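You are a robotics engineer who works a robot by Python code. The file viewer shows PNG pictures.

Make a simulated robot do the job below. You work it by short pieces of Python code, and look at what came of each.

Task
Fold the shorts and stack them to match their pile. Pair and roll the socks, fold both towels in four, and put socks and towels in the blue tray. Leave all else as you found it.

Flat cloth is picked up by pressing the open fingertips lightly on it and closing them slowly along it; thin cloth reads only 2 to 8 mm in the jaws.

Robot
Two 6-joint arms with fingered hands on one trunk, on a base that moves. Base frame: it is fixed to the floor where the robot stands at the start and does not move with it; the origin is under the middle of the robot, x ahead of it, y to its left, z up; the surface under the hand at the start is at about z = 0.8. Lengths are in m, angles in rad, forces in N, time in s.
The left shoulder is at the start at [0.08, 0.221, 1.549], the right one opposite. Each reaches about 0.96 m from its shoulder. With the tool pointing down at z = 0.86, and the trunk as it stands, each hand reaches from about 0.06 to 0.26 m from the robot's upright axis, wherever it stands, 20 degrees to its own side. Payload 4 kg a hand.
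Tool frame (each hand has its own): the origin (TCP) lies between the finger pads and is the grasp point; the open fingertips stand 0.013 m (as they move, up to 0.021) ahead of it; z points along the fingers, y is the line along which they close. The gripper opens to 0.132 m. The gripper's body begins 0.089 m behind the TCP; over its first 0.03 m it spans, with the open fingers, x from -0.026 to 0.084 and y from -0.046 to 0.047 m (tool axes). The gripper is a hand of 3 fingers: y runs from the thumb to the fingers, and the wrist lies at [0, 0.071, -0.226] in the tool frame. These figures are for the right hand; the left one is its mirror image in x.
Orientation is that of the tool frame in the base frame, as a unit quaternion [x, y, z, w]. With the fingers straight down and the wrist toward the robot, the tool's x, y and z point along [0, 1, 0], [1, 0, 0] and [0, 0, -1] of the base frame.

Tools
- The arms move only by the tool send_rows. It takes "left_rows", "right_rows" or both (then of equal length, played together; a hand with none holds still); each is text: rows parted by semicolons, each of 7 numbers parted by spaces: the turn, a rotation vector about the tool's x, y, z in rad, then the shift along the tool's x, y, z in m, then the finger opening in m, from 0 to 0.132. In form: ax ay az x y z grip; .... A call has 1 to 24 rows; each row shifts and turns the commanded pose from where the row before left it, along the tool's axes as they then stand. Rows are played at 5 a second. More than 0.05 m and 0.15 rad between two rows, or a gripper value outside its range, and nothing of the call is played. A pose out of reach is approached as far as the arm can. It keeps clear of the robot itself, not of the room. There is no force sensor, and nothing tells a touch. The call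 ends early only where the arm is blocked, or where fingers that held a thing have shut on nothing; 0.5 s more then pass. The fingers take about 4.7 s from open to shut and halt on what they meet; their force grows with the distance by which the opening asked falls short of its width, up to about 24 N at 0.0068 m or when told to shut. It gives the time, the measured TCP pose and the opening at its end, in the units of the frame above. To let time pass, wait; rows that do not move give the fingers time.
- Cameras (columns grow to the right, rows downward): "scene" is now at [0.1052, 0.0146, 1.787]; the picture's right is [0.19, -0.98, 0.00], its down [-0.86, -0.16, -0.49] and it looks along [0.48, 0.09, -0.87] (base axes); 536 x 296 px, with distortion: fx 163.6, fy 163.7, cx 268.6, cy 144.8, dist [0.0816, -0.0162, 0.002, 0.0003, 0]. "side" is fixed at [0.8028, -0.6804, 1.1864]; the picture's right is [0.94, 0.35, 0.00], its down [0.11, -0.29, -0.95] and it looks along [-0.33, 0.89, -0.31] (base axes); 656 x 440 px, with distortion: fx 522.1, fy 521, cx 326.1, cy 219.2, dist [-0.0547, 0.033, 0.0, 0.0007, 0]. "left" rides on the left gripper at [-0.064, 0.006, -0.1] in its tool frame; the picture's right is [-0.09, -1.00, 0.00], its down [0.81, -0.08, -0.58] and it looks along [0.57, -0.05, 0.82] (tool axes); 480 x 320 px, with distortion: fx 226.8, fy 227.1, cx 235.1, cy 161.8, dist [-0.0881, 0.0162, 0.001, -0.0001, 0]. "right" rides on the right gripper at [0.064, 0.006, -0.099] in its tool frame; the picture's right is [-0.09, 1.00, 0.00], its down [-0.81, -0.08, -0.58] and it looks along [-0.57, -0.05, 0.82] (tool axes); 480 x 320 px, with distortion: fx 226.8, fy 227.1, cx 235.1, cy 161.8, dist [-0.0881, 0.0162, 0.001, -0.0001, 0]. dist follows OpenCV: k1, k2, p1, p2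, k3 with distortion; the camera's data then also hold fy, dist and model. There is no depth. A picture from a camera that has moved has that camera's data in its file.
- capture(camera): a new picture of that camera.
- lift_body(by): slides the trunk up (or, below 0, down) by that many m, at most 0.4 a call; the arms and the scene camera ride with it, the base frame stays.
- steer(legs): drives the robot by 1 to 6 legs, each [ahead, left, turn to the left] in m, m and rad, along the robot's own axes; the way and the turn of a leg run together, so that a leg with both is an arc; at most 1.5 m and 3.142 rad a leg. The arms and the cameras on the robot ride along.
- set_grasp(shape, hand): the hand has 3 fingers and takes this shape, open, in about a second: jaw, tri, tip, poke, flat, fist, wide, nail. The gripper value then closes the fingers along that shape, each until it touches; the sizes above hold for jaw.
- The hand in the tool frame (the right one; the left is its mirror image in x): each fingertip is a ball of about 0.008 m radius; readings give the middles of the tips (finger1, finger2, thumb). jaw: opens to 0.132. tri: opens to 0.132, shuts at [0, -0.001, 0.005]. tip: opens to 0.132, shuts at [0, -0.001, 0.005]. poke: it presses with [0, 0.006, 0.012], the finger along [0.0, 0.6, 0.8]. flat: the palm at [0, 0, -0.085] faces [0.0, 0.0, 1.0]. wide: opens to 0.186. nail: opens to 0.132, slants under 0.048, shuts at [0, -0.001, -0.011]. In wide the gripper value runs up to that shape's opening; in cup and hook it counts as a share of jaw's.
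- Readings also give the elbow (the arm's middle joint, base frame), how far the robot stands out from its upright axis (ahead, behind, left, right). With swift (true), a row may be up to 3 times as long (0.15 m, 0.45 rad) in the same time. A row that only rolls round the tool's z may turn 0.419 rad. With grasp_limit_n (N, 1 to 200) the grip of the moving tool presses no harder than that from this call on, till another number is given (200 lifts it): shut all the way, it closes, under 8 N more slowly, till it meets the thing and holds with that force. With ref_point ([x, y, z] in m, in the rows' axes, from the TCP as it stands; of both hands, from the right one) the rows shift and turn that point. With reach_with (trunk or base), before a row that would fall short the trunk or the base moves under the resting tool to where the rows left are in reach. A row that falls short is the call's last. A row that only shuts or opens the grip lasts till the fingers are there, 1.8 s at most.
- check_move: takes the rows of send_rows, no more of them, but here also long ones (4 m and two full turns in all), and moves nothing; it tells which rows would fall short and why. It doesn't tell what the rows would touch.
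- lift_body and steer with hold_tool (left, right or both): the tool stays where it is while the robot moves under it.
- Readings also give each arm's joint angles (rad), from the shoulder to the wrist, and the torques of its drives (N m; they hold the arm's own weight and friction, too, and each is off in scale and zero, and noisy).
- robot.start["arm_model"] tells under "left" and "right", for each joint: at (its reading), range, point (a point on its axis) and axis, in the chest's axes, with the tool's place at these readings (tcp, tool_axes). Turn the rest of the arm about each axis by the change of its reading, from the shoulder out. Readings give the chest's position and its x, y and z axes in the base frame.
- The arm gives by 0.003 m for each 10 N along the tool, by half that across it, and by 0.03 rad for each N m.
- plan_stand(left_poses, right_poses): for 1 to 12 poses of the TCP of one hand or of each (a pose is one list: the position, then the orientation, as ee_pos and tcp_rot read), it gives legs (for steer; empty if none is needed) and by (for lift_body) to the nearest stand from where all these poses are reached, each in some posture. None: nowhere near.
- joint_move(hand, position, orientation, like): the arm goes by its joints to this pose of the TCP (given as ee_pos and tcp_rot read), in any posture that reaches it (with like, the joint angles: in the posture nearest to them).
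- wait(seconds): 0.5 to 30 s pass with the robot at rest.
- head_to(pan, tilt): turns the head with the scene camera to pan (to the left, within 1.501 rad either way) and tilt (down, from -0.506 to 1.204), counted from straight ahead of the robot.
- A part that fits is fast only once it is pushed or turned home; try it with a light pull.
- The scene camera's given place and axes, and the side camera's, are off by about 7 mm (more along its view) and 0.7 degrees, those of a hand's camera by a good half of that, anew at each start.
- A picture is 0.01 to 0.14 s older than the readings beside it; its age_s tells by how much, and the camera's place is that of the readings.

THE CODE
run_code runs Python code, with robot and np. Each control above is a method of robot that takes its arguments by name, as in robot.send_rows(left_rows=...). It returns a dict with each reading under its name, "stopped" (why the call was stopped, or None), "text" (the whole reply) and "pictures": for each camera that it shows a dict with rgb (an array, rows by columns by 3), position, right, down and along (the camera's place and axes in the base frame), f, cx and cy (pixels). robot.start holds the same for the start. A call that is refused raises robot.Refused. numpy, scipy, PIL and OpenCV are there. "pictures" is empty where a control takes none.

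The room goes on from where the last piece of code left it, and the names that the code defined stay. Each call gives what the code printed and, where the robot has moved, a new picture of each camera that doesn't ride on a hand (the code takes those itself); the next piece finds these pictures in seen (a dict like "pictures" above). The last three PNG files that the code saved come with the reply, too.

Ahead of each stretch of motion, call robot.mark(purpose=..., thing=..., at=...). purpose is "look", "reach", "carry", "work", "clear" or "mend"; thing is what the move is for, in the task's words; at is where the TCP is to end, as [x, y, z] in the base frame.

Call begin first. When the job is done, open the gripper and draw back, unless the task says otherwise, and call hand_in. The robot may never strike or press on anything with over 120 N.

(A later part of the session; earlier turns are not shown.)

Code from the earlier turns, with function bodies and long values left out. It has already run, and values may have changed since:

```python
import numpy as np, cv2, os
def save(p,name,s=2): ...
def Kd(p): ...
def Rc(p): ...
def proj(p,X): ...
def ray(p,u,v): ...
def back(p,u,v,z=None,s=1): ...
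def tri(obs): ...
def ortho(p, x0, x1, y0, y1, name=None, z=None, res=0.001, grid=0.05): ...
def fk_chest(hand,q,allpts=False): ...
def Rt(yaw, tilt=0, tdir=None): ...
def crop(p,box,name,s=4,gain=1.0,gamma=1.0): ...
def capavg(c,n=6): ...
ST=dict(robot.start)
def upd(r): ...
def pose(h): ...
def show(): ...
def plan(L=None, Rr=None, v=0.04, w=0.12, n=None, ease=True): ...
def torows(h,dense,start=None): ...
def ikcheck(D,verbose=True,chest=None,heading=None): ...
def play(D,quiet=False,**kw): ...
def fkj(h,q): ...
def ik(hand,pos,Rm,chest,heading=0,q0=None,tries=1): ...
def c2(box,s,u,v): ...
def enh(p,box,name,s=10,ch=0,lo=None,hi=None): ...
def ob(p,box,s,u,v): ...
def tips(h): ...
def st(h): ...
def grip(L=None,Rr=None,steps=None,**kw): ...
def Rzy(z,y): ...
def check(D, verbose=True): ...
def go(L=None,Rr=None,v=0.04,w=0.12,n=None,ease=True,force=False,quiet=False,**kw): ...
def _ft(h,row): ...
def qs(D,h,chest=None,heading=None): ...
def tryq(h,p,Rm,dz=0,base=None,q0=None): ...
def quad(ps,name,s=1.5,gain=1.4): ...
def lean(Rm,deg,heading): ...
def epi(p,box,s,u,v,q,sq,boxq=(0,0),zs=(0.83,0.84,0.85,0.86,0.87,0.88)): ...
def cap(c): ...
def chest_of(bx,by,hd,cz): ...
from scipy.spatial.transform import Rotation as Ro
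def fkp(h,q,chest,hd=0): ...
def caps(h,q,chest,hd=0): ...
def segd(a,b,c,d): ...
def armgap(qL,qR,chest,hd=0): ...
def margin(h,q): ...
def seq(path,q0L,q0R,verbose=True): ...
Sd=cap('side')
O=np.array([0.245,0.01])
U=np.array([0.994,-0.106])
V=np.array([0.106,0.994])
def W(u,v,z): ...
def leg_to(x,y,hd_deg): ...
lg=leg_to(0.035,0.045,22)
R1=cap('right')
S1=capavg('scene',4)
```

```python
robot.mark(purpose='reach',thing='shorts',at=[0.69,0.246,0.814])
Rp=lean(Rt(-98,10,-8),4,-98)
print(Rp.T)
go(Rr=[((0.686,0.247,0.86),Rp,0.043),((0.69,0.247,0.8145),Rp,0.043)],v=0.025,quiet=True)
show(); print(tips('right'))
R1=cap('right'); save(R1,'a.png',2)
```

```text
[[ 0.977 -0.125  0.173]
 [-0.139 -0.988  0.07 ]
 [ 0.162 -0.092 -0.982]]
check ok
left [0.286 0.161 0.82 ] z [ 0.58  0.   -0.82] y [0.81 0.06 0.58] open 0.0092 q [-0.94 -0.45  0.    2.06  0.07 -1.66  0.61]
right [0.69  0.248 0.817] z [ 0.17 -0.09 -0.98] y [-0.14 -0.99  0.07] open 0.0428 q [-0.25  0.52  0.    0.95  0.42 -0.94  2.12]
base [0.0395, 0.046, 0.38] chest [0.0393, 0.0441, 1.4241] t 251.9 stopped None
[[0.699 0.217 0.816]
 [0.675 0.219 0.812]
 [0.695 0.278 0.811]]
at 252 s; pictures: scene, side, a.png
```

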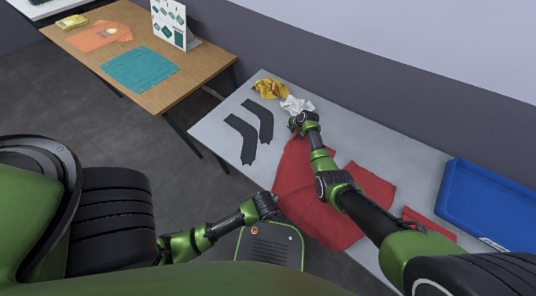

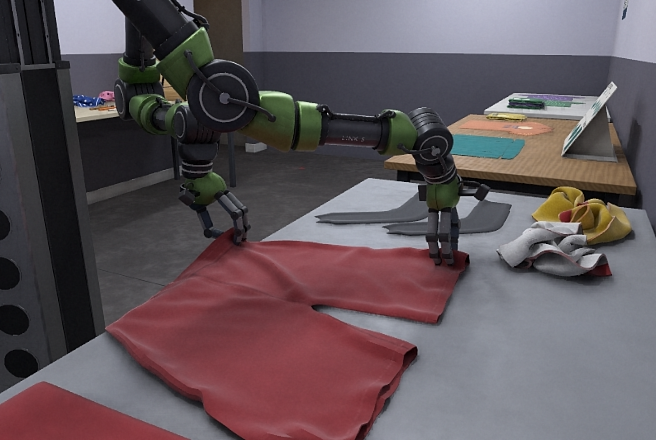

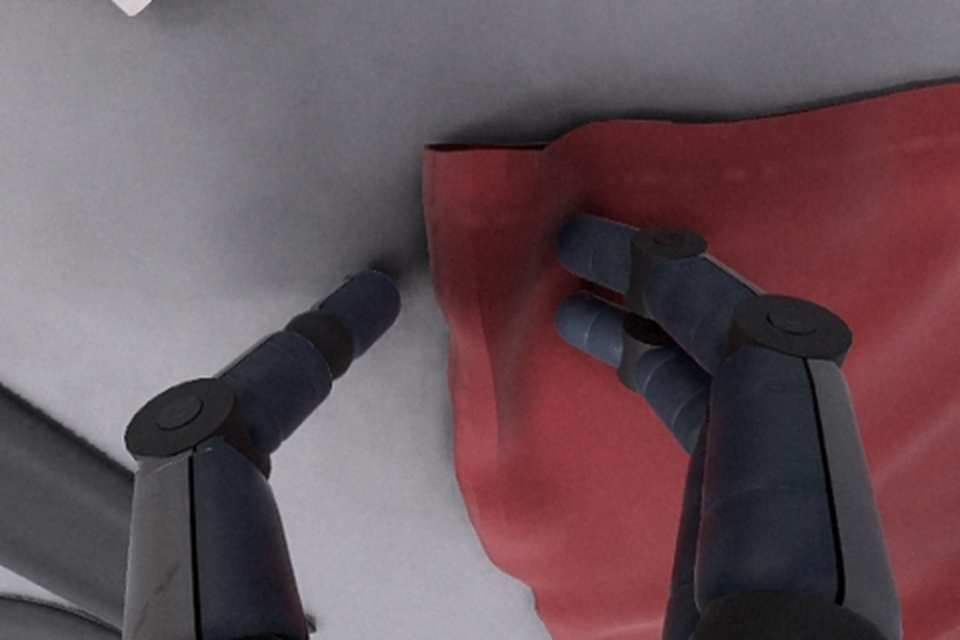

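```python
robot_r=robot.send_rows(right_rows="0 0 0 0 0 0.0015 0.043"); upd(robot_r)
grip(Rr=[0.028,0.015,0])
show(); print(tips('right'))
R1=cap('right'); save(R1,'a.png',2)
```

```text
left [0.286 0.161 0.82 ] z [ 0.58  0.   -0.82] y [0.81 0.06 0.58] open 0.0092 q [-0.94 -0.45  0.    2.06  0.07 -1.66  0.61]
right [0.691 0.247 0.814] z [ 0.16 -0.09 -0.98] y [-0.14 -0.99  0.07] open 0.0096 q [-0.25  0.52  0.    0.93  0.42 -0.93  2.11]
base [0.0395, 0.046, 0.38] chest [0.0397, 0.044, 1.424] t 254.8 stopped None
[[0.702 0.239 0.814]
 [0.678 0.241 0.811]
 [0.692 0.252 0.813]]
at 255 s; pictures: scene, side, a.png
```

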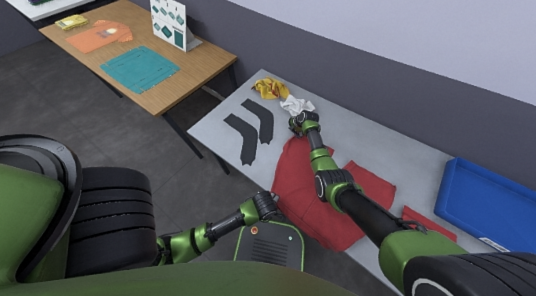

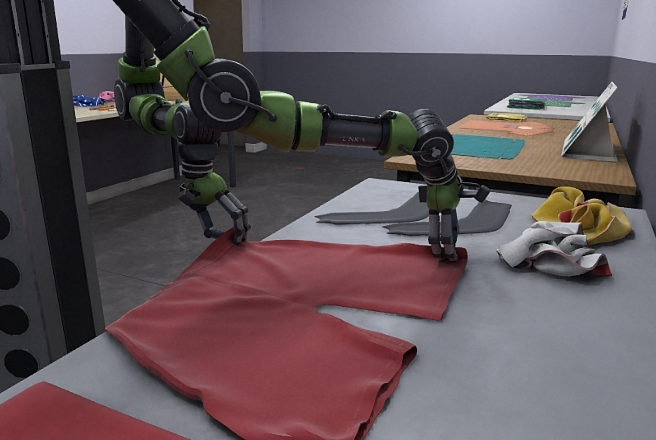

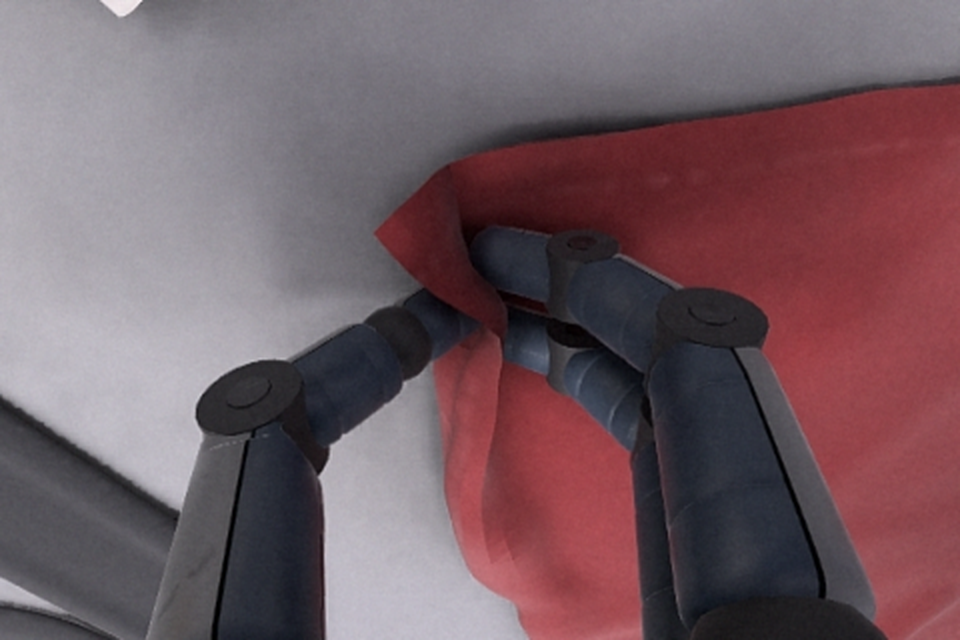

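```python
b0=np.array([0.0395,0.046]); hd=np.degrees(0.38)
RR1=Rt(-96,14,-6)
path=[((*b0,hd),1.424,W(0.025,0.115,0.895),Rt(-30,40,-3),W(0.412,0.215,0.965),RR1),
 ((*(b0-V*0.17),hd),1.424,W(0.025,0.115,0.895),Rt(-30,40,-3),W(0.412,0.045,0.965),RR1),
 ((*(b0-V*0.17),hd),1.424,W(0.025,0.09,0.91),Rt(-80,42,-3),W(0.412,0.03,0.99),RR1),
 ((*(b0-V*0.36),hd),1.424,W(0.025,-0.10,0.91),Rt(-80,42,-3),W(0.412,-0.16,0.99),RR1),
 ((*(b0-V*0.36),hd),1.424,W(0.027,-0.13,0.875),Rt(-125,45,-3),W(0.425,-0.23,0.91),lean(RR1,12,84)),
 ((*(b0-V*0.36),hd),1.424,W(0.027,-0.15,0.835),Rt(-160,50,-3),W(0.43,-0.262,0.832),lean(RR1,30,84))]
seq(path,np.array(ST['left_joint angles']),np.array(ST['right_joint angles']))
D=plan(L=[(W(0.026,0.14,0.86),Rt(-12,38,-3),0),(W(0.025,0.115,0.895),Rt(-30,40,-3),0)],Rr=[(W(0.416,0.262,0.89),Rt(-97,12,-10),0),(W(0.412,0.215,0.965),RR1,0)],v=0.03)
print(ikcheck(D),check(D))
```

```text
L [-1.28 -0.38  2.19 -0.25 -1.99  0.4 ] e0.000 el [0.05 0.32] | R [-0.15  0.32  1.66  0.43 -1.38  2.17] e0.000 el [ 0.23 -0.2 ] gap 0.090
L [-0.49 -0.59  2.32 -0.3  -1.69 -0.35] e0.000 el [-0.08  0.3 ] | R [-0.15  0.32  1.66  0.43 -1.38  2.17] e0.000 el [ 0.23 -0.2 ] gap 0.223
L [-0.96 -0.67  2.3  -0.84 -1.57 -0.58] e0.000 el [-0.04  0.39] | R [-0.13  0.32  1.74  0.44 -1.46  2.18] e0.000 el [ 0.23 -0.2 ] gap 0.199
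L [-0.96 -0.67  2.3  -0.84 -1.57 -0.58] e0.000 el [-0.04  0.39] | R [-0.13  0.32  1.74  0.44 -1.46  2.18] e0.000 el [ 0.23 -0.2 ] gap 0.199
L [-1.32 -0.69  2.07 -1.28 -1.44 -0.73] e0.000 el [0.02 0.42] | R [ 0.11  0.14  1.69  0.76 -1.28  1.86] e0.000 el [ 0.16 -0.23] gap 0.230
L [-1.49 -0.67  1.81 -1.64 -1.32 -0.83] e0.000 el [0.06 0.42] | R [ 0.32  0.1   1.38  1.25 -1.2   1.38] e0.000 el [ 0.15 -0.24] gap 0.267
left rows 7 bad [] margin 0.02 (5, 6) maxstep 0.06 end q [-1.24 -0.37  0.    2.19 -0.26 -1.98  0.36]
right rows 7 bad [] margin 0.63 (5, 6) maxstep 0.15 end q [-0.15  0.34  0.    1.63  0.43 -1.37  2.17]
check ok
True True
at 255 s; pictures: scene, side
```

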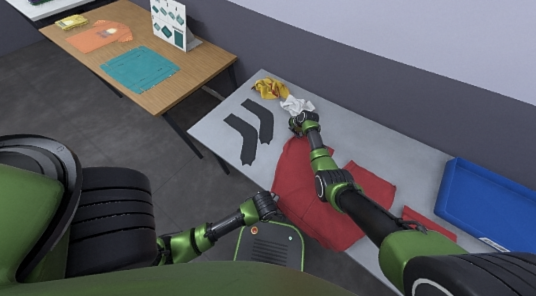

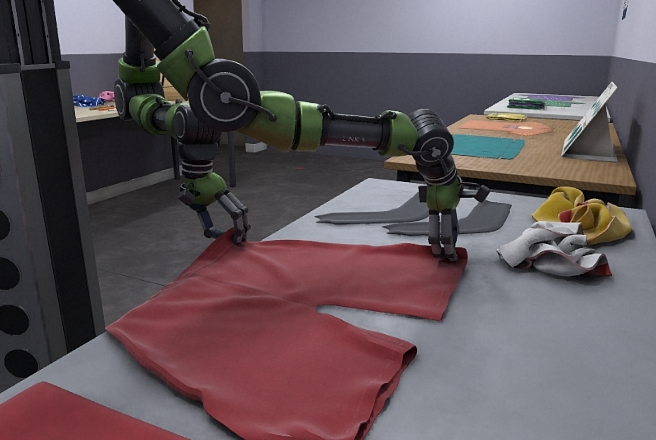

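```python
def probe(b,L=None,Rr=None,hd=None,cz=None):
    # equivalent poses for the present stand
    bx,by,h0=ST['robot x, y, heading']; hd=h0 if hd is None else np.radians(hd)
    H=Ro.from_euler('z',h0-hd).as_matrix(); dz=0 if cz is None else ST['chest position'][2]-cz
    def cv(ks): return [(H@(np.array(p)-[b[0],b[1],0])+[bx,by,dz],H@Rm,g) for p,Rm,g in ks] if ks else None
    D=plan(L=cv(L),Rr=cv(Rr),n=20)
    return check(D)
for b in [(0.0,-0.31),(-0.05,-0.31),(-0.09,-0.31),(-0.05,-0.38)]:
    for yaw,t in [(-160,50),(-135,38)]:
        print(b,yaw,t,probe(b,L=[(W(0.025,-0.10,0.91),Rt(-70,42,-3),0),(W(0.027,-0.15,0.835),Rt(yaw,t,-3),0)],Rr=[(W(0.412,-0.16,0.99),RR1,0),(W(0.43,-0.262,0.832),lean(RR1,30,84),0)]))
```

```text
check ok
(0.0, -0.31) -160 50 True
check ok
(0.0, -0.31) -135 38 True
check ok
(-0.05, -0.31) -160 50 True
check ok
(-0.05, -0.31) -135 38 True
check ok
(-0.09, -0.31) -160 50 True
check ok
(-0.09, -0.31) -135 38 True
check ok
(-0.05, -0.38) -160 50 True
check ok
(-0.05, -0.38) -135 38 True
at 255 s; pictures: scene, side
```

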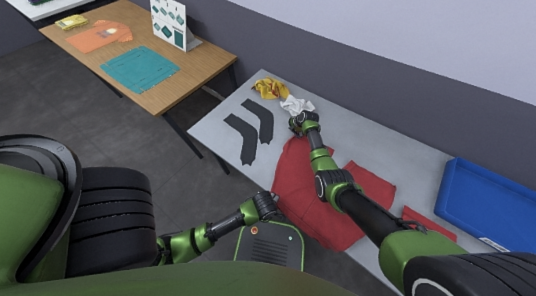

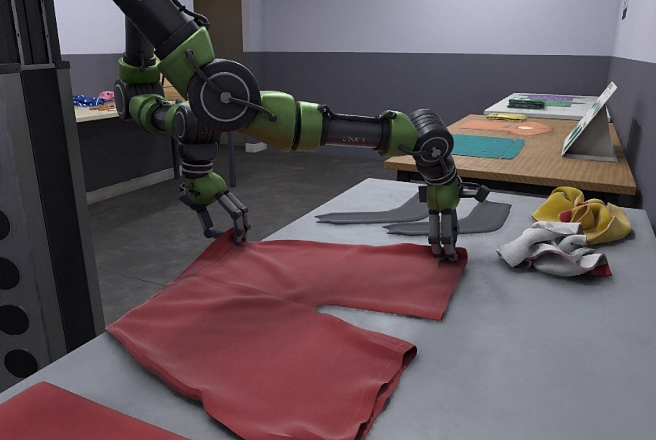

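```python
robot.mark(purpose='work',thing='shorts',at=[0.645,-0.295,0.83])
play(D,quiet=True)
if ST['stopped'] is None:
    b=b0-V*0.17
    upd(robot.steer(legs=[leg_to(b[0],b[1],hd)],hold_tool='left')); show()
    ps=[cap(c) for c in ['left','right']]; quad(ps,'c.png')
```

```text
left [0.285 0.12  0.895] z [ 0.64 -0.04 -0.77] y [ 0.66 -0.49  0.57] open 0.0088 q [-0.47 -0.57  0.    2.31 -0.3  -1.69 -0.38]
right [0.662 0.01  0.964] z [ 0.24 -0.02 -0.97] y [-0.11 -0.99 -0.  ] open 0.0056 q [-0.15  0.33  0.    1.65  0.43 -1.38  2.17]
base [0.0227, -0.1265, 0.385] chest [0.0256, -0.1261, 1.424] t 261.2 stopped None
at 261 s; pictures: scene, side, c.png
```

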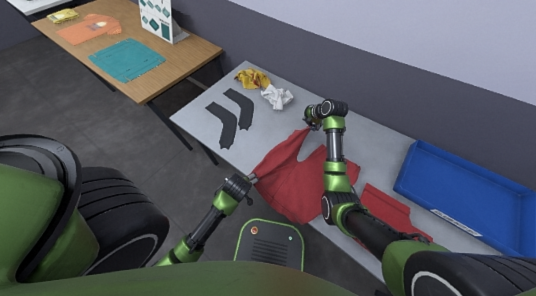

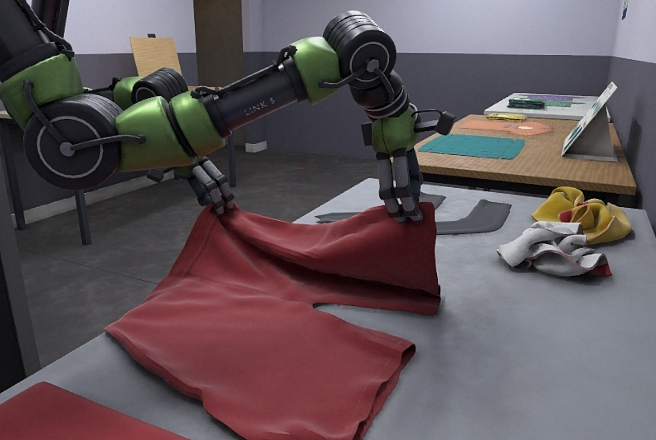

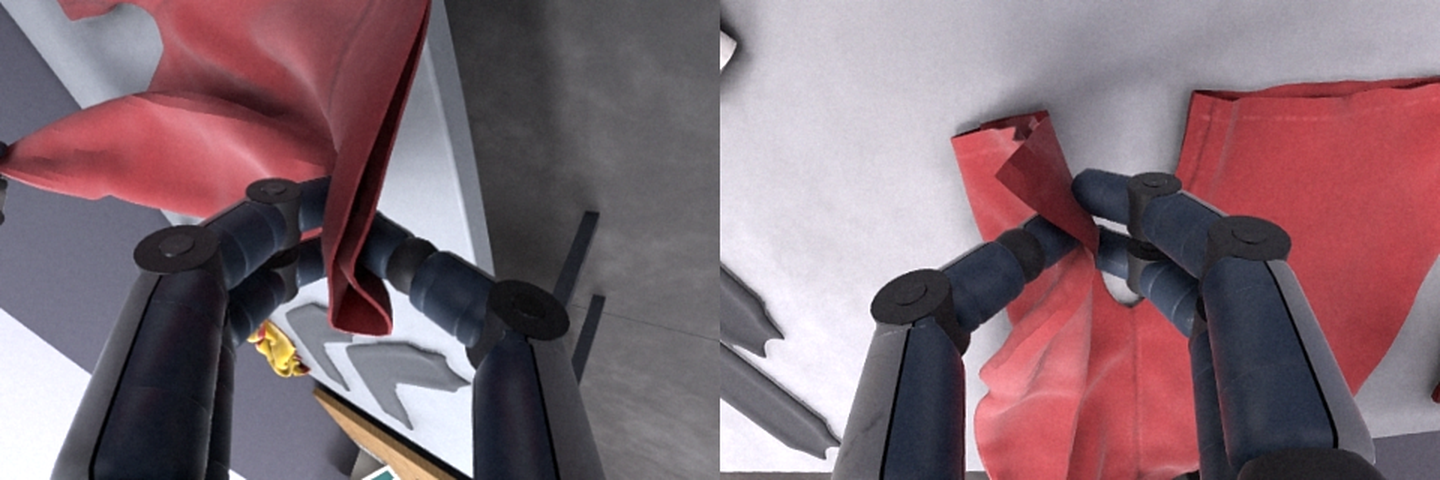

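```python
ok=go(L=[(W(0.025,0.09,0.91),Rt(-80,42,-3),0)],Rr=[(W(0.416,0.03,1.0),RR1,0)],v=0.03,w=0.14,quiet=True)
if ST['stopped'] is None:
    b=np.array(ST['robot x, y, heading'][:2])-V*0.185
    upd(robot.steer(legs=[leg_to(b[0],b[1],hd)])); show()
    ps=[cap(c) for c in ['left','right']]; quad(ps,'c.png')
    S1=capavg('scene',4); ortho(S1,0.15,0.85,-0.45,0.35,'a.png',z=0.806)
```

```text
check ok
left [ 0.263 -0.087  0.909] z [ 0.67 -0.04 -0.74] y [ 0.11 -0.98  0.15] open 0.0084 q [-0.93 -0.67  0.    2.3  -0.84 -1.55 -0.6 ]
right [ 0.644 -0.19   0.999] z [ 0.24 -0.03 -0.97] y [-0.11 -0.99  0.  ] open 0.0056 q [-0.12  0.35  0.    1.74  0.44 -1.48  2.2 ]
base [0.003, -0.3116, 0.377] chest [0.0075, -0.3078, 1.424] t 265.3 stopped None
at 266 s; pictures: scene, side, c.png, a.png
```

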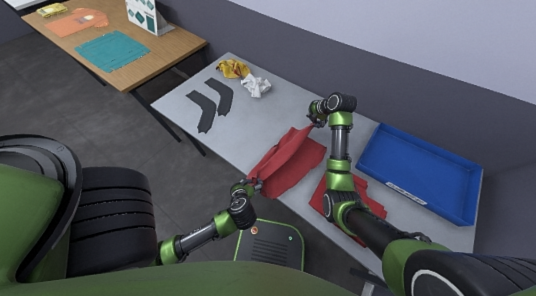

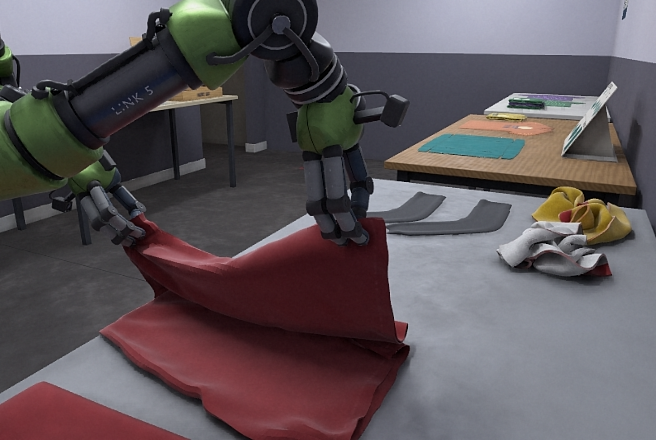

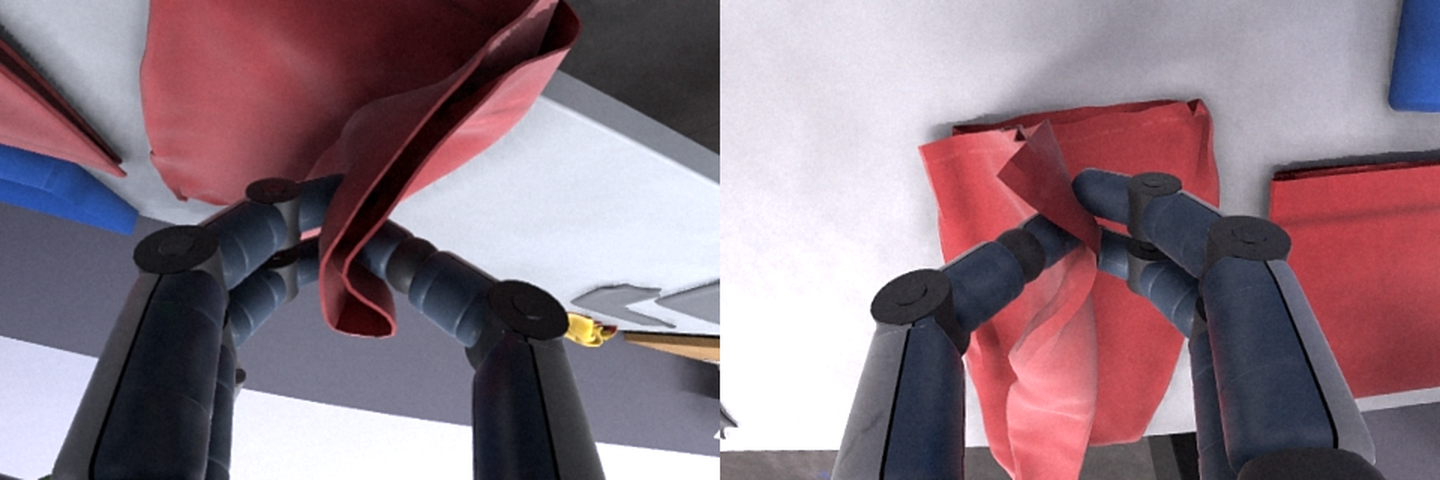

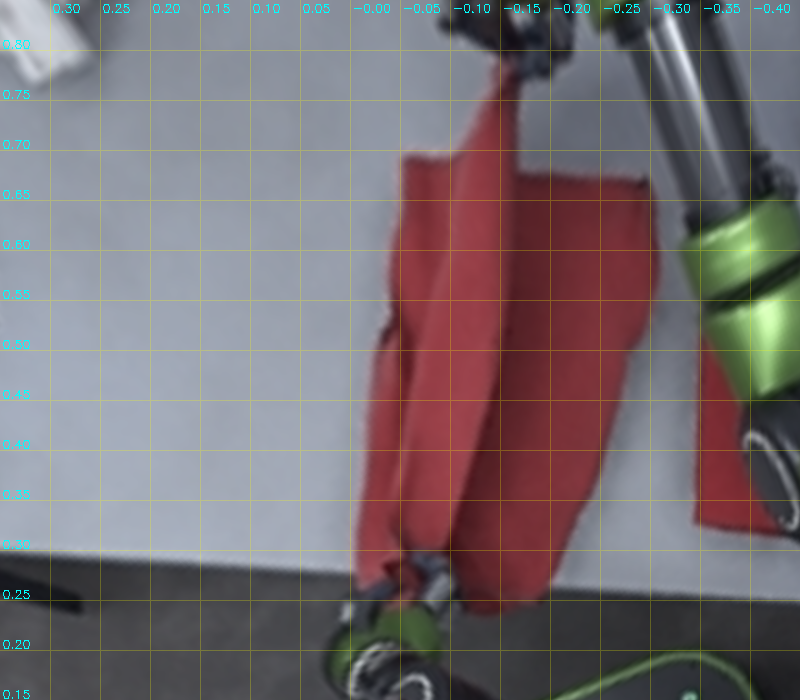

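```python
go(L=[((0.26,-0.125,0.88),Rt(-122,45,-3),0),((0.258,-0.153,0.832),Rt(-162,50,-3),0)],Rr=[((0.643,-0.258,0.915),lean(RR1,14,84),0),((0.64,-0.292,0.838),lean(RR1,32,84),0)],v=0.025,w=0.13)
ps=[cap(c) for c in ['left','right']]; quad(ps,'c.png')
S1=capavg('scene',4); ortho(S1,0.15,0.85,-0.45,0.35,'a.png',z=0.81)
```

```text
left rows 13 bad [] margin 0.29 (3, 0) maxstep 0.08 end q [-1.5  -0.64  0.    1.79 -1.65 -1.31 -0.86]
right rows 13 bad [] margin 0.55 (5, 0) maxstep 0.09 end q [ 0.32  0.09  0.    1.39  1.29 -1.2   1.37]
check ok
left err [ 0.    -0.002  0.   ] rot 0.002
right err [-0.001 -0.003  0.   ] rot 0.004
left [ 0.258 -0.155  0.832] z [ 0.77 -0.04 -0.64] y [-0.62 -0.33 -0.72] open 0.0084 q [-1.51 -0.65  0.    1.79 -1.65 -1.32 -0.87]
right [ 0.639 -0.295  0.838] z [ 0.3   0.49 -0.82] y [-0.09 -0.84 -0.53] open 0.0056 q [ 0.32  0.08  0.    1.41  1.29 -1.2   1.38]
base [0.003, -0.3116, 0.377] chest [0.0069, -0.3122, 1.424] t 269.3 stopped None
at 269 s; pictures: scene, side, c.png, a.png
```

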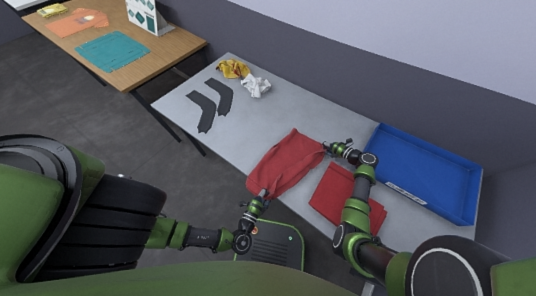

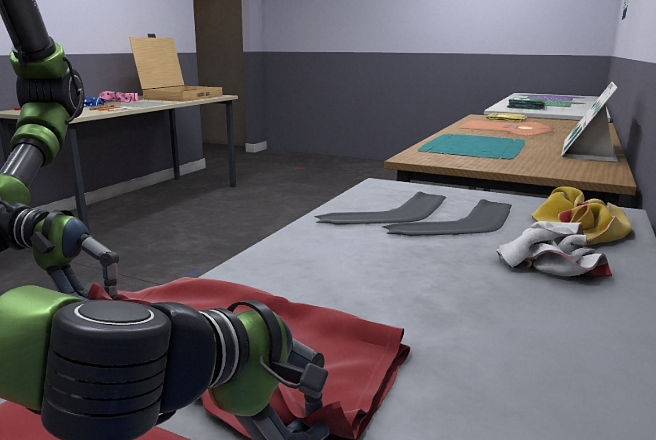

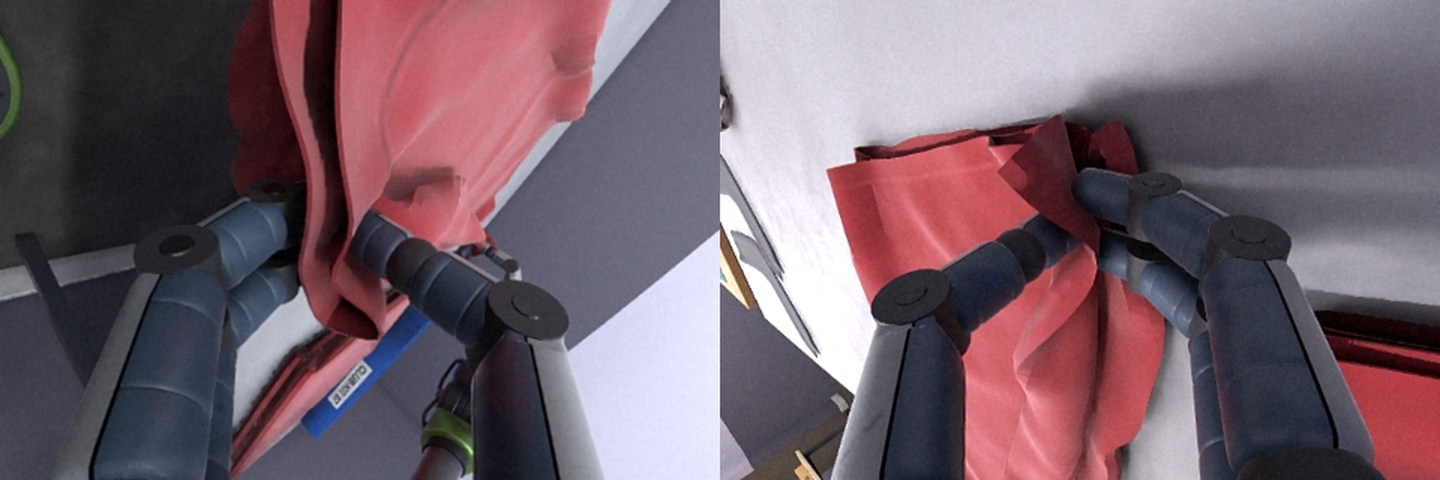

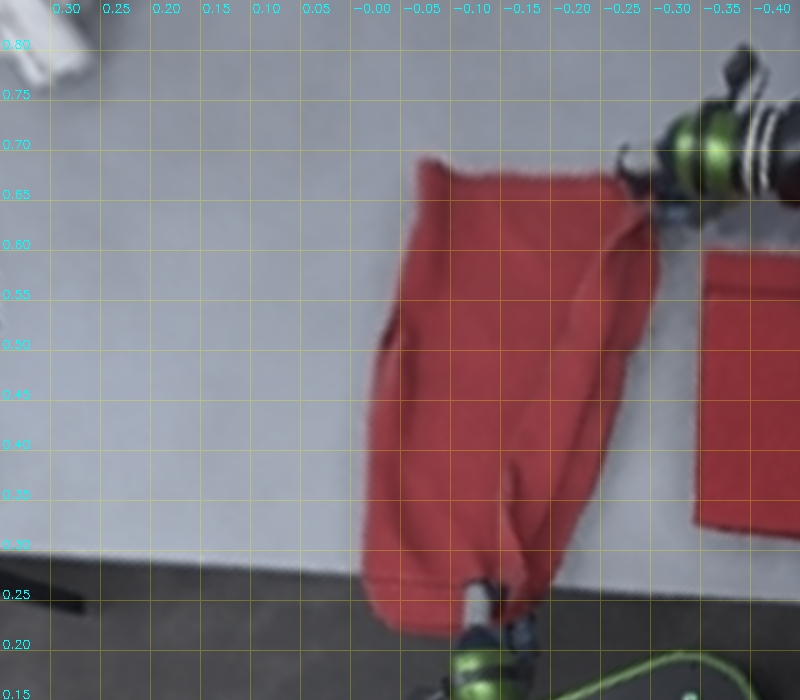

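```python
Rr_=pose('right')[1]; Rl_=pose('left')[1]
go(L=[((0.258,-0.156,0.826),Rl_,0)],Rr=[((0.64,-0.308,0.833),Rr_,0)],v=0.01,quiet=True)
robot.mark(purpose='clear',thing='shorts',at=[0.62,-0.37,0.9])
grip(L=[0.03],Rr=[0.03])
go(L=[((0.228,-0.157,0.832),Rl_,0.04),((0.205,-0.155,0.86),Rl_,0.05)],Rr=[((0.645,-0.355,0.826),lean(RR1,25,84),0.035),((0.635,-0.375,0.88),lean(RR1,15,84),0.04)],v=0.02)
ps=[cap(c) for c in ['left','right']]; quad(ps,'c.png')
S1=capavg('scene',4); ortho(S1,0.15,0.85,-0.45,0.35,'a.png',z=0.81)
```

```text
check ok
left rows 7 bad [(4, 0.021), (5, 0.047), (6, 0.06)] margin 0.00 (0, 4) maxstep 0.12 end q [-1.87 -0.71  0.    1.9  -1.41 -1.86 -0.89]
right rows 7 bad [] margin 0.60 (5, 6) maxstep 0.10 end q [ 0.38  0.07  0.    1.66  0.93 -1.4   1.61]
left hand would fall short: row 5, 6 (row 5: joint 1 at its end (1 is at the shoulder); short by 0.013 m and 0.0 rad; no clear posture reaches the last pose from here; it does with the base 0.0 m ahead and 0.1 to the left; it does with the tool turned by [-0.14, 0.122, -0.175] rad about the base axes; with reach_with the robot looks for a place from which the rows are in reach)
Traceback (most recent call last):
  File "code95", line 5, in <module>
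    go(L=[((0.228,-0.157,0.832),Rl_,0.04),((0.205,-0.155,0.86),Rl_,0.05)],Rr=[((0.645,-0.355,0.826),lean(RR1,25,84),0.035),((0.635,-0.375,0.88),lean(RR1,15,84),0.04)],v=0.02)
    ~~^^^^^^^^^^^^^^^^^^^^^^^^^^^^^^^^^^^^^^^^^^^^^^^^^^^^^^^^^^^^^^^^^^^^^^^^^^^^^^^^^^^^^^^^^^^^^^^^^^^^^^^^^^^^^^^^^^^^^^^^^^^^^^^^^^^^^^^^^^^^^^^^^^^^^^^^^^^^^^^^^^^^^^^^
  File "code20", line 13, in go
    if not b and not force: raise Exception('not in reach')
                            ^^^^^^^^^^^^^^^^^^^^^^^^^^^^^^^
Exception: not in reach
at 271 s; pictures: scene, side
```

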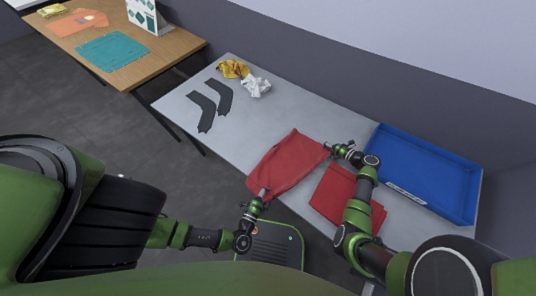

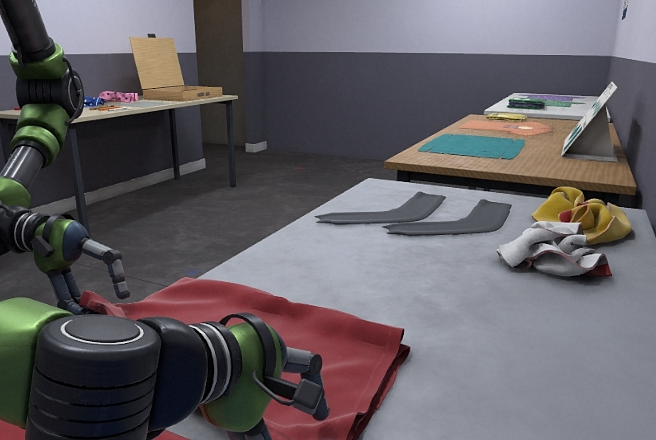

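```python
R0=cap('right')
go(Rr=[((0.645,-0.352,0.826),lean(RR1,25,84),0.035),((0.635,-0.36,0.885),lean(RR1,15,84),0.04),((0.60,-0.33,0.96),lean(RR1,5,84),0.05)],v=0.03,quiet=True)
ps=[R0,cap('right'),cap('left'),cap('left')]; quad(ps,'c.png')
S1=capavg('scene',4); ortho(S1,0.15,0.85,-0.45,0.35,'a.png',z=0.81)
```

```text
check ok
at 274 s; pictures: scene, side, c.png, a.png
```

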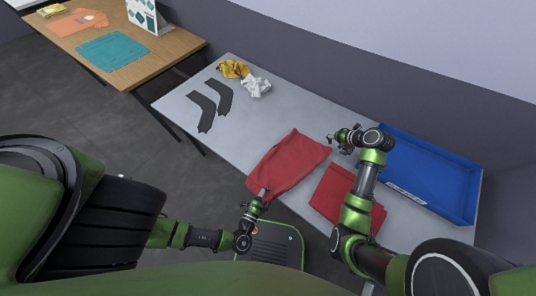

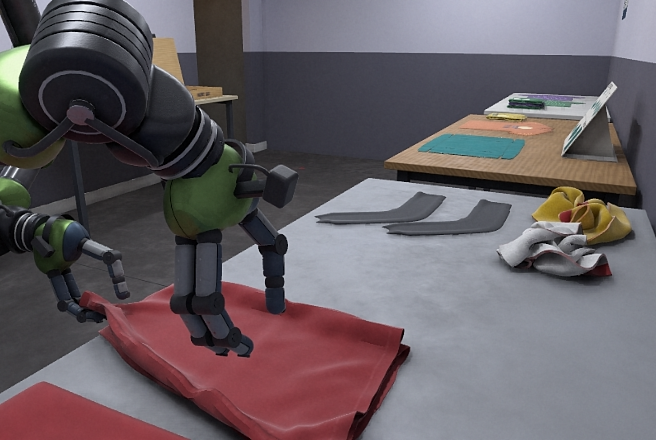

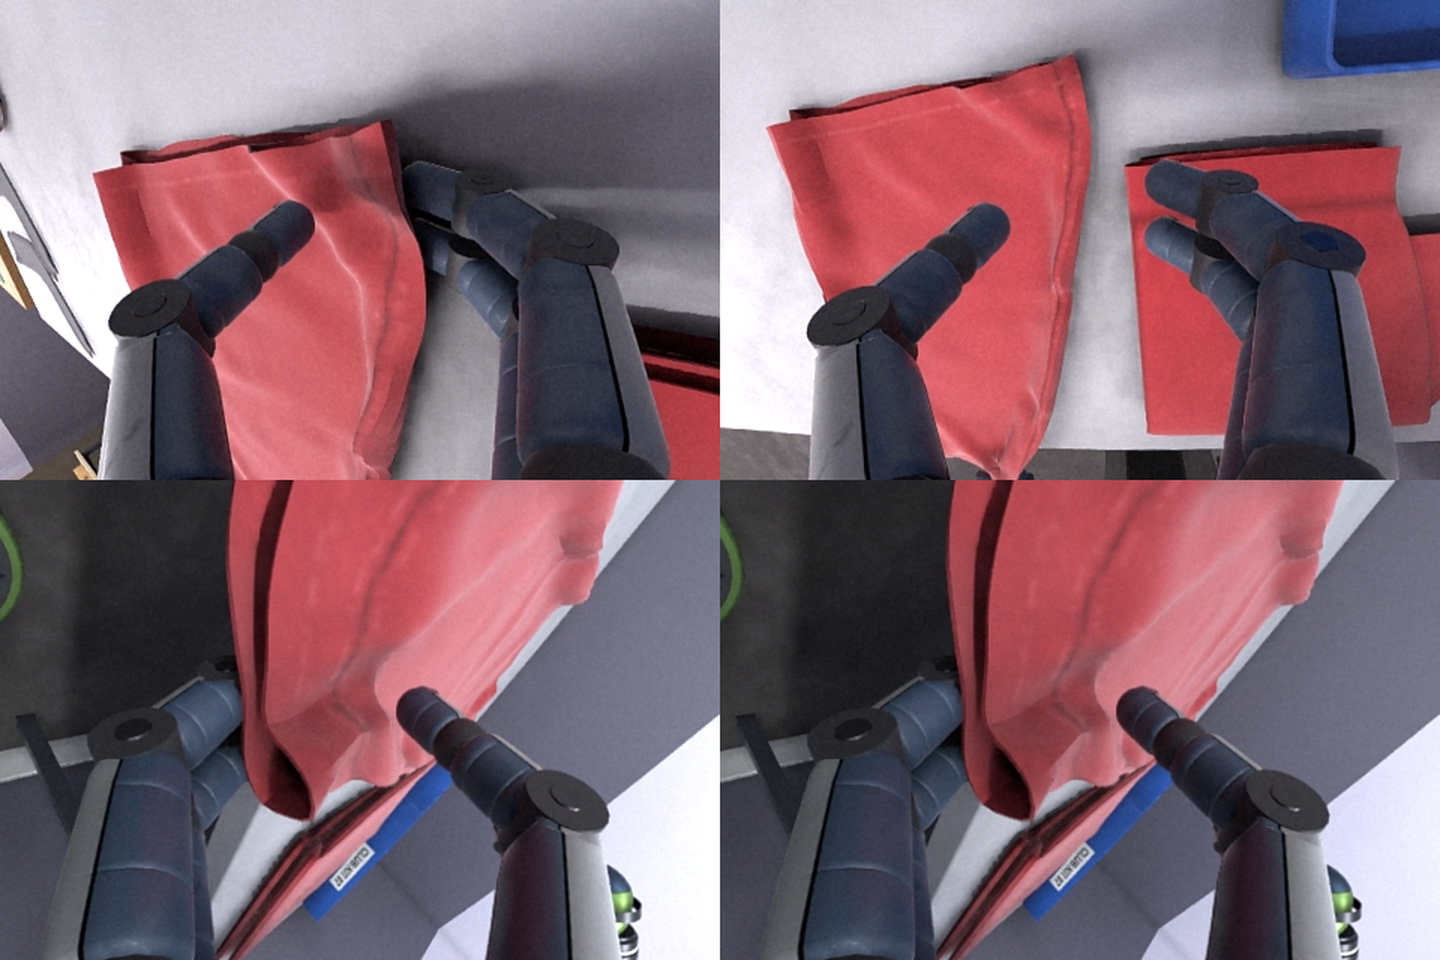

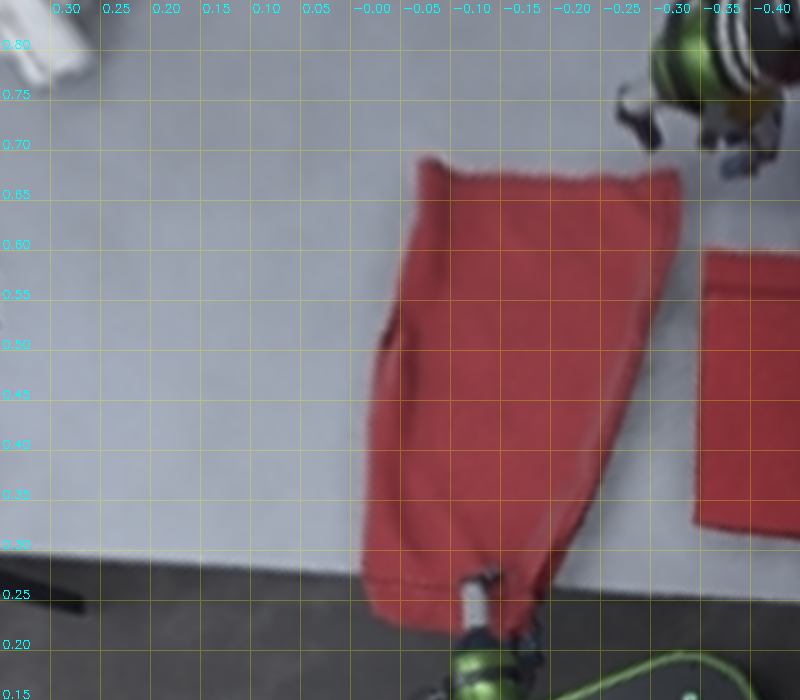

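```python
def Rc(h,t,c,roll=0,flip=True):
    s=1 if h=='left' else -1; t=np.radians(t); c=np.radians(c)
    z=np.array([np.sin(t)*np.cos(c),-s*np.sin(c),-np.cos(t)*np.cos(c)]); y=np.array([np.cos(t),0,np.sin(t)])*(-1 if flip else 1)
    Rm=np.column_stack([np.cross(y,z),y,z])
    Rm=Rm@Ro.from_euler('z',np.radians(s*roll)).as_matrix()
    return Ro.from_euler('z',-6,degrees=True).as_matrix()@Rm
def flipseq(flip,c,roll,t0,t1,bx0,bx1,cz,verbose=False,seedL=None,seedR=None):
    out={}
    for h,v in [('left',-0.035),('right',-0.16)]:
        s=1 if h=='left' else -1
        q=np.array([0.2,-0.5,0,1.6,1.0,-0.6,1.5]) if flip else np.array([0,-0.5,0,1.6,0.3,-0.6,0.0])
        res=[]
        for k in np.linspace(0,1,13):
            a=np.pi*k; u=0.28-0.255*np.cos(a); z=0.815+0.17*np.sin(a)+0.02*k; t=t0+(t1-t0)*(1-np.cos(a))/2
            sb=np.clip((u-0.13)/0.3,0,1); bx=bx0+(bx1-bx0)*sb
            cst=chest_of(bx,-0.088-0.106*(bx-0.245)*0,np.radians(-6),cz); cst[1]=-0.088-0.106*(bx-0.245)
            q,e=ik(h,np.array(W(u,v,z)),Rc(h,t,c,roll,flip),cst,np.radians(-6),q)
            res.append((q.copy(),e,cst))
        out[h]=res
    em=max(r[1] for h in out for r in out[h]); mg=min(margin(h,r[0])[0] for h in out for r in out[h])
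    gp=min(armgap(a[0],b[0],a[2],np.radians(-6)) for a,b in zip(out['left'],out['right']))
    if verbose:
        for a,b in zip(out['left'],out['right']): print(np.round(np.delete(a[0],2),2),'%.3f'%a[1],np.round(np.delete(b[0],2),2),'%.3f'%b[1],'%.3f'%armgap(a[0],b[0],a[2],np.radians(-6)))
    return em,mg,gp
for flip in [True,False]:
  for c in [15,30,40]:
    for roll in ([0,15] if flip else [0]):
        print(flip,c,roll,np.round(flipseq(flip,c,roll,60,-25 if flip else 0,-0.12,0.2,1.42),3))
flipseq(True,30,10,60,-25,-0.12,0.2,1.42,True)
```

```text
True 15 0 [ 0.56   0.    -0.059]
True 15 15 [ 0.208  0.    -0.058]
True 30 0 [0.097 0.    0.031]
True 30 15 [0.048 0.    0.075]
True 40 0 [0.096 0.    0.078]
True 40 15 [0.044 0.    0.078]
False 15 0 [ 0.152  0.    -0.026]
False 30 0 [0.128 0.    0.053]
False 40 0 [0.116 0.    0.071]
[-0.34 -0.52  1.48  2.86 -0.87  0.29] 0.011 [-0.34 -0.52  1.48  2.86 -0.87  0.29] 0.009 0.066
[-0.32 -0.59  1.69  2.85 -0.71  0.38] 0.000 [-0.31 -0.59  1.69  2.84 -0.71  0.39] 0.000 0.075
[-0.25 -0.59  1.88  2.61 -0.5   0.67] 0.000 [-0.25 -0.59  1.88  2.59 -0.51  0.68] 0.000 0.075
[-0.19 -0.51  2.02  1.93 -0.33  1.42] 0.000 [-0.18 -0.51  2.02  1.92 -0.34  1.43] 0.000 0.075
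[-0.15 -0.41  2.12  1.01 -0.41  2.42] 0.000 [-0.15 -0.41  2.12  1.02 -0.42  2.42] 0.000 0.075
[-0.14 -0.34  2.22  0.62 -0.65  2.9 ] 0.000 [-0.14 -0.34  2.22  0.63 -0.65  2.9 ] 0.000 0.075
[-0.13 -0.25  2.25  0.49 -0.92  3.  ] 0.023 [-0.13 -0.25  2.25  0.49 -0.92  3.  ] 0.022 0.094
[-0.12 -0.15  2.21  0.45 -1.15  3.  ] 0.046 [-0.11 -0.15  2.22  0.45 -1.15  3.  ] 0.045 0.114
[-0.11 -0.07  2.13  0.44 -1.31  3.  ] 0.060 [-0.1  -0.07  2.13  0.45 -1.31  3.  ] 0.059 0.125
[-0.09  0.07  1.92  0.46 -1.38  3.  ] 0.065 [-0.09  0.06  1.92  0.46 -1.39  3.  ] 0.064 0.129
[-0.08  0.21  1.64  0.48 -1.37  3.  ] 0.062 [-0.07  0.21  1.64  0.48 -1.37  3.  ] 0.062 0.127
[-0.07  0.31  1.38  0.49 -1.3   3.  ] 0.054 [-0.07  0.31  1.39  0.49 -1.3   3.  ] 0.054 0.120
[-0.07  0.35  1.19  0.51 -1.19  3.  ] 0.043 [-0.07  0.35  1.2   0.51 -1.2   3.  ] 0.043 0.111
at 274 s; pictures: none, as the robot has not moved
```

```python
for cz in [1.5,1.56]:
  for c in [25,32]:
    for roll in [0,15]:
        print(cz,c,roll,np.round(flipseq(False,c,roll,68,0,-0.2,0.19,cz),3))
flipseq(False,28,0,68,0,-0.2,0.19,1.54,True)
```

```text
1.5 25 0 [0.06 0.   0.03]
1.5 25 15 [0.063 0.    0.028]
1.5 32 0 [0.056 0.    0.066]
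1.5 32 15 [0.055 0.    0.063]
1.56 25 0 [0.047 0.    0.037]
1.56 25 15 [0.041 0.    0.039]
1.56 32 0 [0.053 0.    0.072]
1.56 32 15 [0.047 0.    0.074]
[-0.24 -0.22  1.24  0.49 -0.58 -0.53] 0.000 [-0.23 -0.23  1.24  0.49 -0.58 -0.53] 0.000 0.054
[-0.23 -0.27  1.45  0.41 -0.75 -0.42] 0.000 [-0.22 -0.28  1.45  0.41 -0.75 -0.42] 0.000 0.054
[-0.2  -0.25  1.59  0.36 -0.97 -0.34] 0.000 [-0.19 -0.25  1.6   0.36 -0.97 -0.35] 0.000 0.054
[-0.16 -0.14  1.65  0.34 -1.22 -0.28] 0.000 [-0.16 -0.14  1.65  0.34 -1.22 -0.29] 0.000 0.054
[-0.14 -0.03  1.67  0.35 -1.46 -0.22] 0.000 [-0.14 -0.04  1.67  0.35 -1.46 -0.22] 0.000 0.054
[-0.14 -0.01  1.74  0.37 -1.68 -0.14] 0.000 [-0.14 -0.01  1.74  0.37 -1.68 -0.14] 0.000 0.054
[-0.14  0.02  1.76  0.41 -1.87 -0.06] 0.000 [-0.13  0.02  1.76  0.41 -1.87 -0.06] 0.000 0.054
[-0.13  0.05  1.73  0.45 -2.    0.01] 0.000 [-0.13  0.05  1.73  0.45 -2.01  0.01] 0.000 0.054
[-0.13  0.08  1.65  0.49 -2.01  0.06] 0.023 [-0.13  0.07  1.66  0.49 -2.01  0.06] 0.024 0.049
[-0.12  0.21  1.4   0.51 -2.01  0.05] 0.026 [-0.11  0.21  1.4   0.5  -2.01  0.05] 0.027 0.049
[-0.1   0.42  0.98  0.48 -2.01 -0.03] 0.000 [-0.1   0.42  0.99  0.48 -2.01 -0.03] 0.000 0.054
[-0.1   0.77  0.21  0.44 -1.68 -0.2 ] 0.002 [-0.09  0.77  0.21  0.43 -1.68 -0.2 ] 0.001 0.054
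[-0.1   0.82  0.03  0.42 -1.55 -0.24] 0.038 [-0.09  0.82  0.03  0.41 -1.55 -0.24] 0.037 0.060
at 274 s; pictures: none, as the robot has not moved
```

```python
robot.mark(purpose='reach',thing='shorts',at=[0.26,-0.04,0.81])
def legs_via(pts):
    bx,by,h0=ST['robot x, y, heading']; out=[]
    for x,y,hd_ in pts:
        dth=np.radians(hd_)-h0; a=h0+dth/2; d=np.array([x-bx,y-by]); k=np.sinc(dth/2/np.pi)
        out.append([float((d[0]*np.cos(a)+d[1]*np.sin(a))/k),float((-d[0]*np.sin(a)+d[1]*np.cos(a))/k),float(dth)])
        bx,by,h0=x,y,h0+dth
    return out
upd(robot.steer(legs=legs_via([(-0.085,-0.305,21),(-0.21,-0.045,-6)]))); show()
S1=capavg('scene',4); ortho(S1,0.1,0.8,-0.45,0.25,'a.png',z=0.81)
Sd=cap('side'); crop(Sd,(30,220,450,440),'b.png',s=3,gain=1.5)
```

```text
left [ 0.092 -0.03   0.826] z [ 0.65 -0.4  -0.64] y [-0.7   0.01 -0.71] open 0.0296 q [-1.51 -0.64  0.    1.77 -1.65 -1.32 -0.85]
right [ 0.31  -0.346  0.959] z [ 0.24 -0.06 -0.97] y [-0.56 -0.82 -0.09] open 0.048 q [ 0.18  0.06  0.    1.98  0.67 -1.54  1.95]
base [-0.2068, -0.0489, -0.116] chest [-0.2031, -0.0497, 1.424] t 276.8 stopped None
Traceback (most recent call last):
  File "code99", line 10, in <module>
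    S1=capavg('scene',4); ortho(S1,0.1,0.8,-0.45,0.25,'a.png',z=0.81)
                          ~~~~~^^^^^^^^^^^^^^^^^^^^^^^^^^^^^^^^^^^^^^
  File "code2", line 34, in ortho
    Y,X=np.meshgrid(ys,xs); uv=proj(p,np.stack([X.ravel(),Y.ravel(),np.full(X.size,z)],1)).astype(np.float32)
                               ~~~~^^^^^^^^^^^^^^^^^^^^^^^^^^^^^^^^^^^^^^^^^^^^^^^^^^^^^^^
  File "code2", line 10, in proj
    X=np.atleast_2d(np.array(X,float)); c=(X-p['position'])@Rc(p).T
                                                            ~~^^^
TypeError: Rc() missing 2 required positional arguments: 't' and 'c'
at 277 s; pictures: scene, side
```

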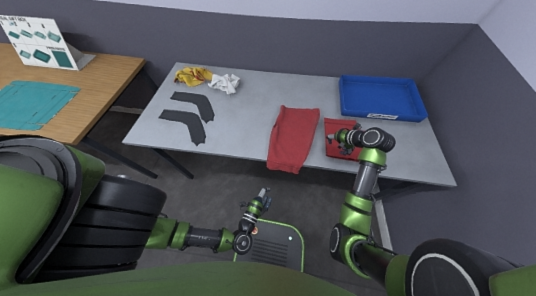

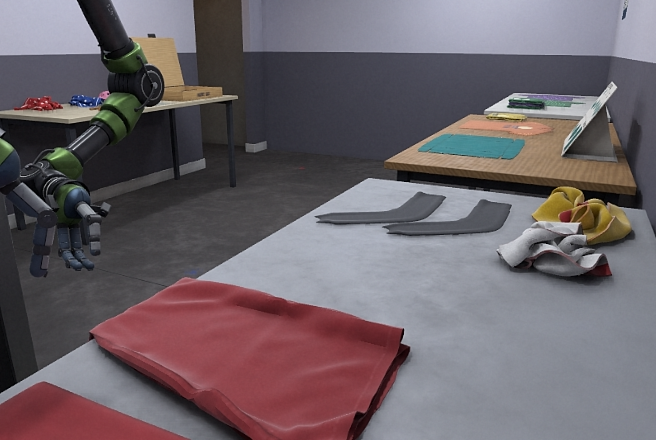

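```python
Rcv=Rc
def Rc(p): return np.array([p['right'],p['down'],p['along']],float)
S1=capavg('scene',4); ortho(S1,0.1,0.8,-0.45,0.25,'a.png',z=0.81)
Sd=cap('side'); crop(Sd,(30,220,450,440),'b.png',s=3,gain=1.5)
L1=cap('left'); save(L1,'c.png',2)
```

```text
at 277 s; pictures: a.png, b.png, c.png
```

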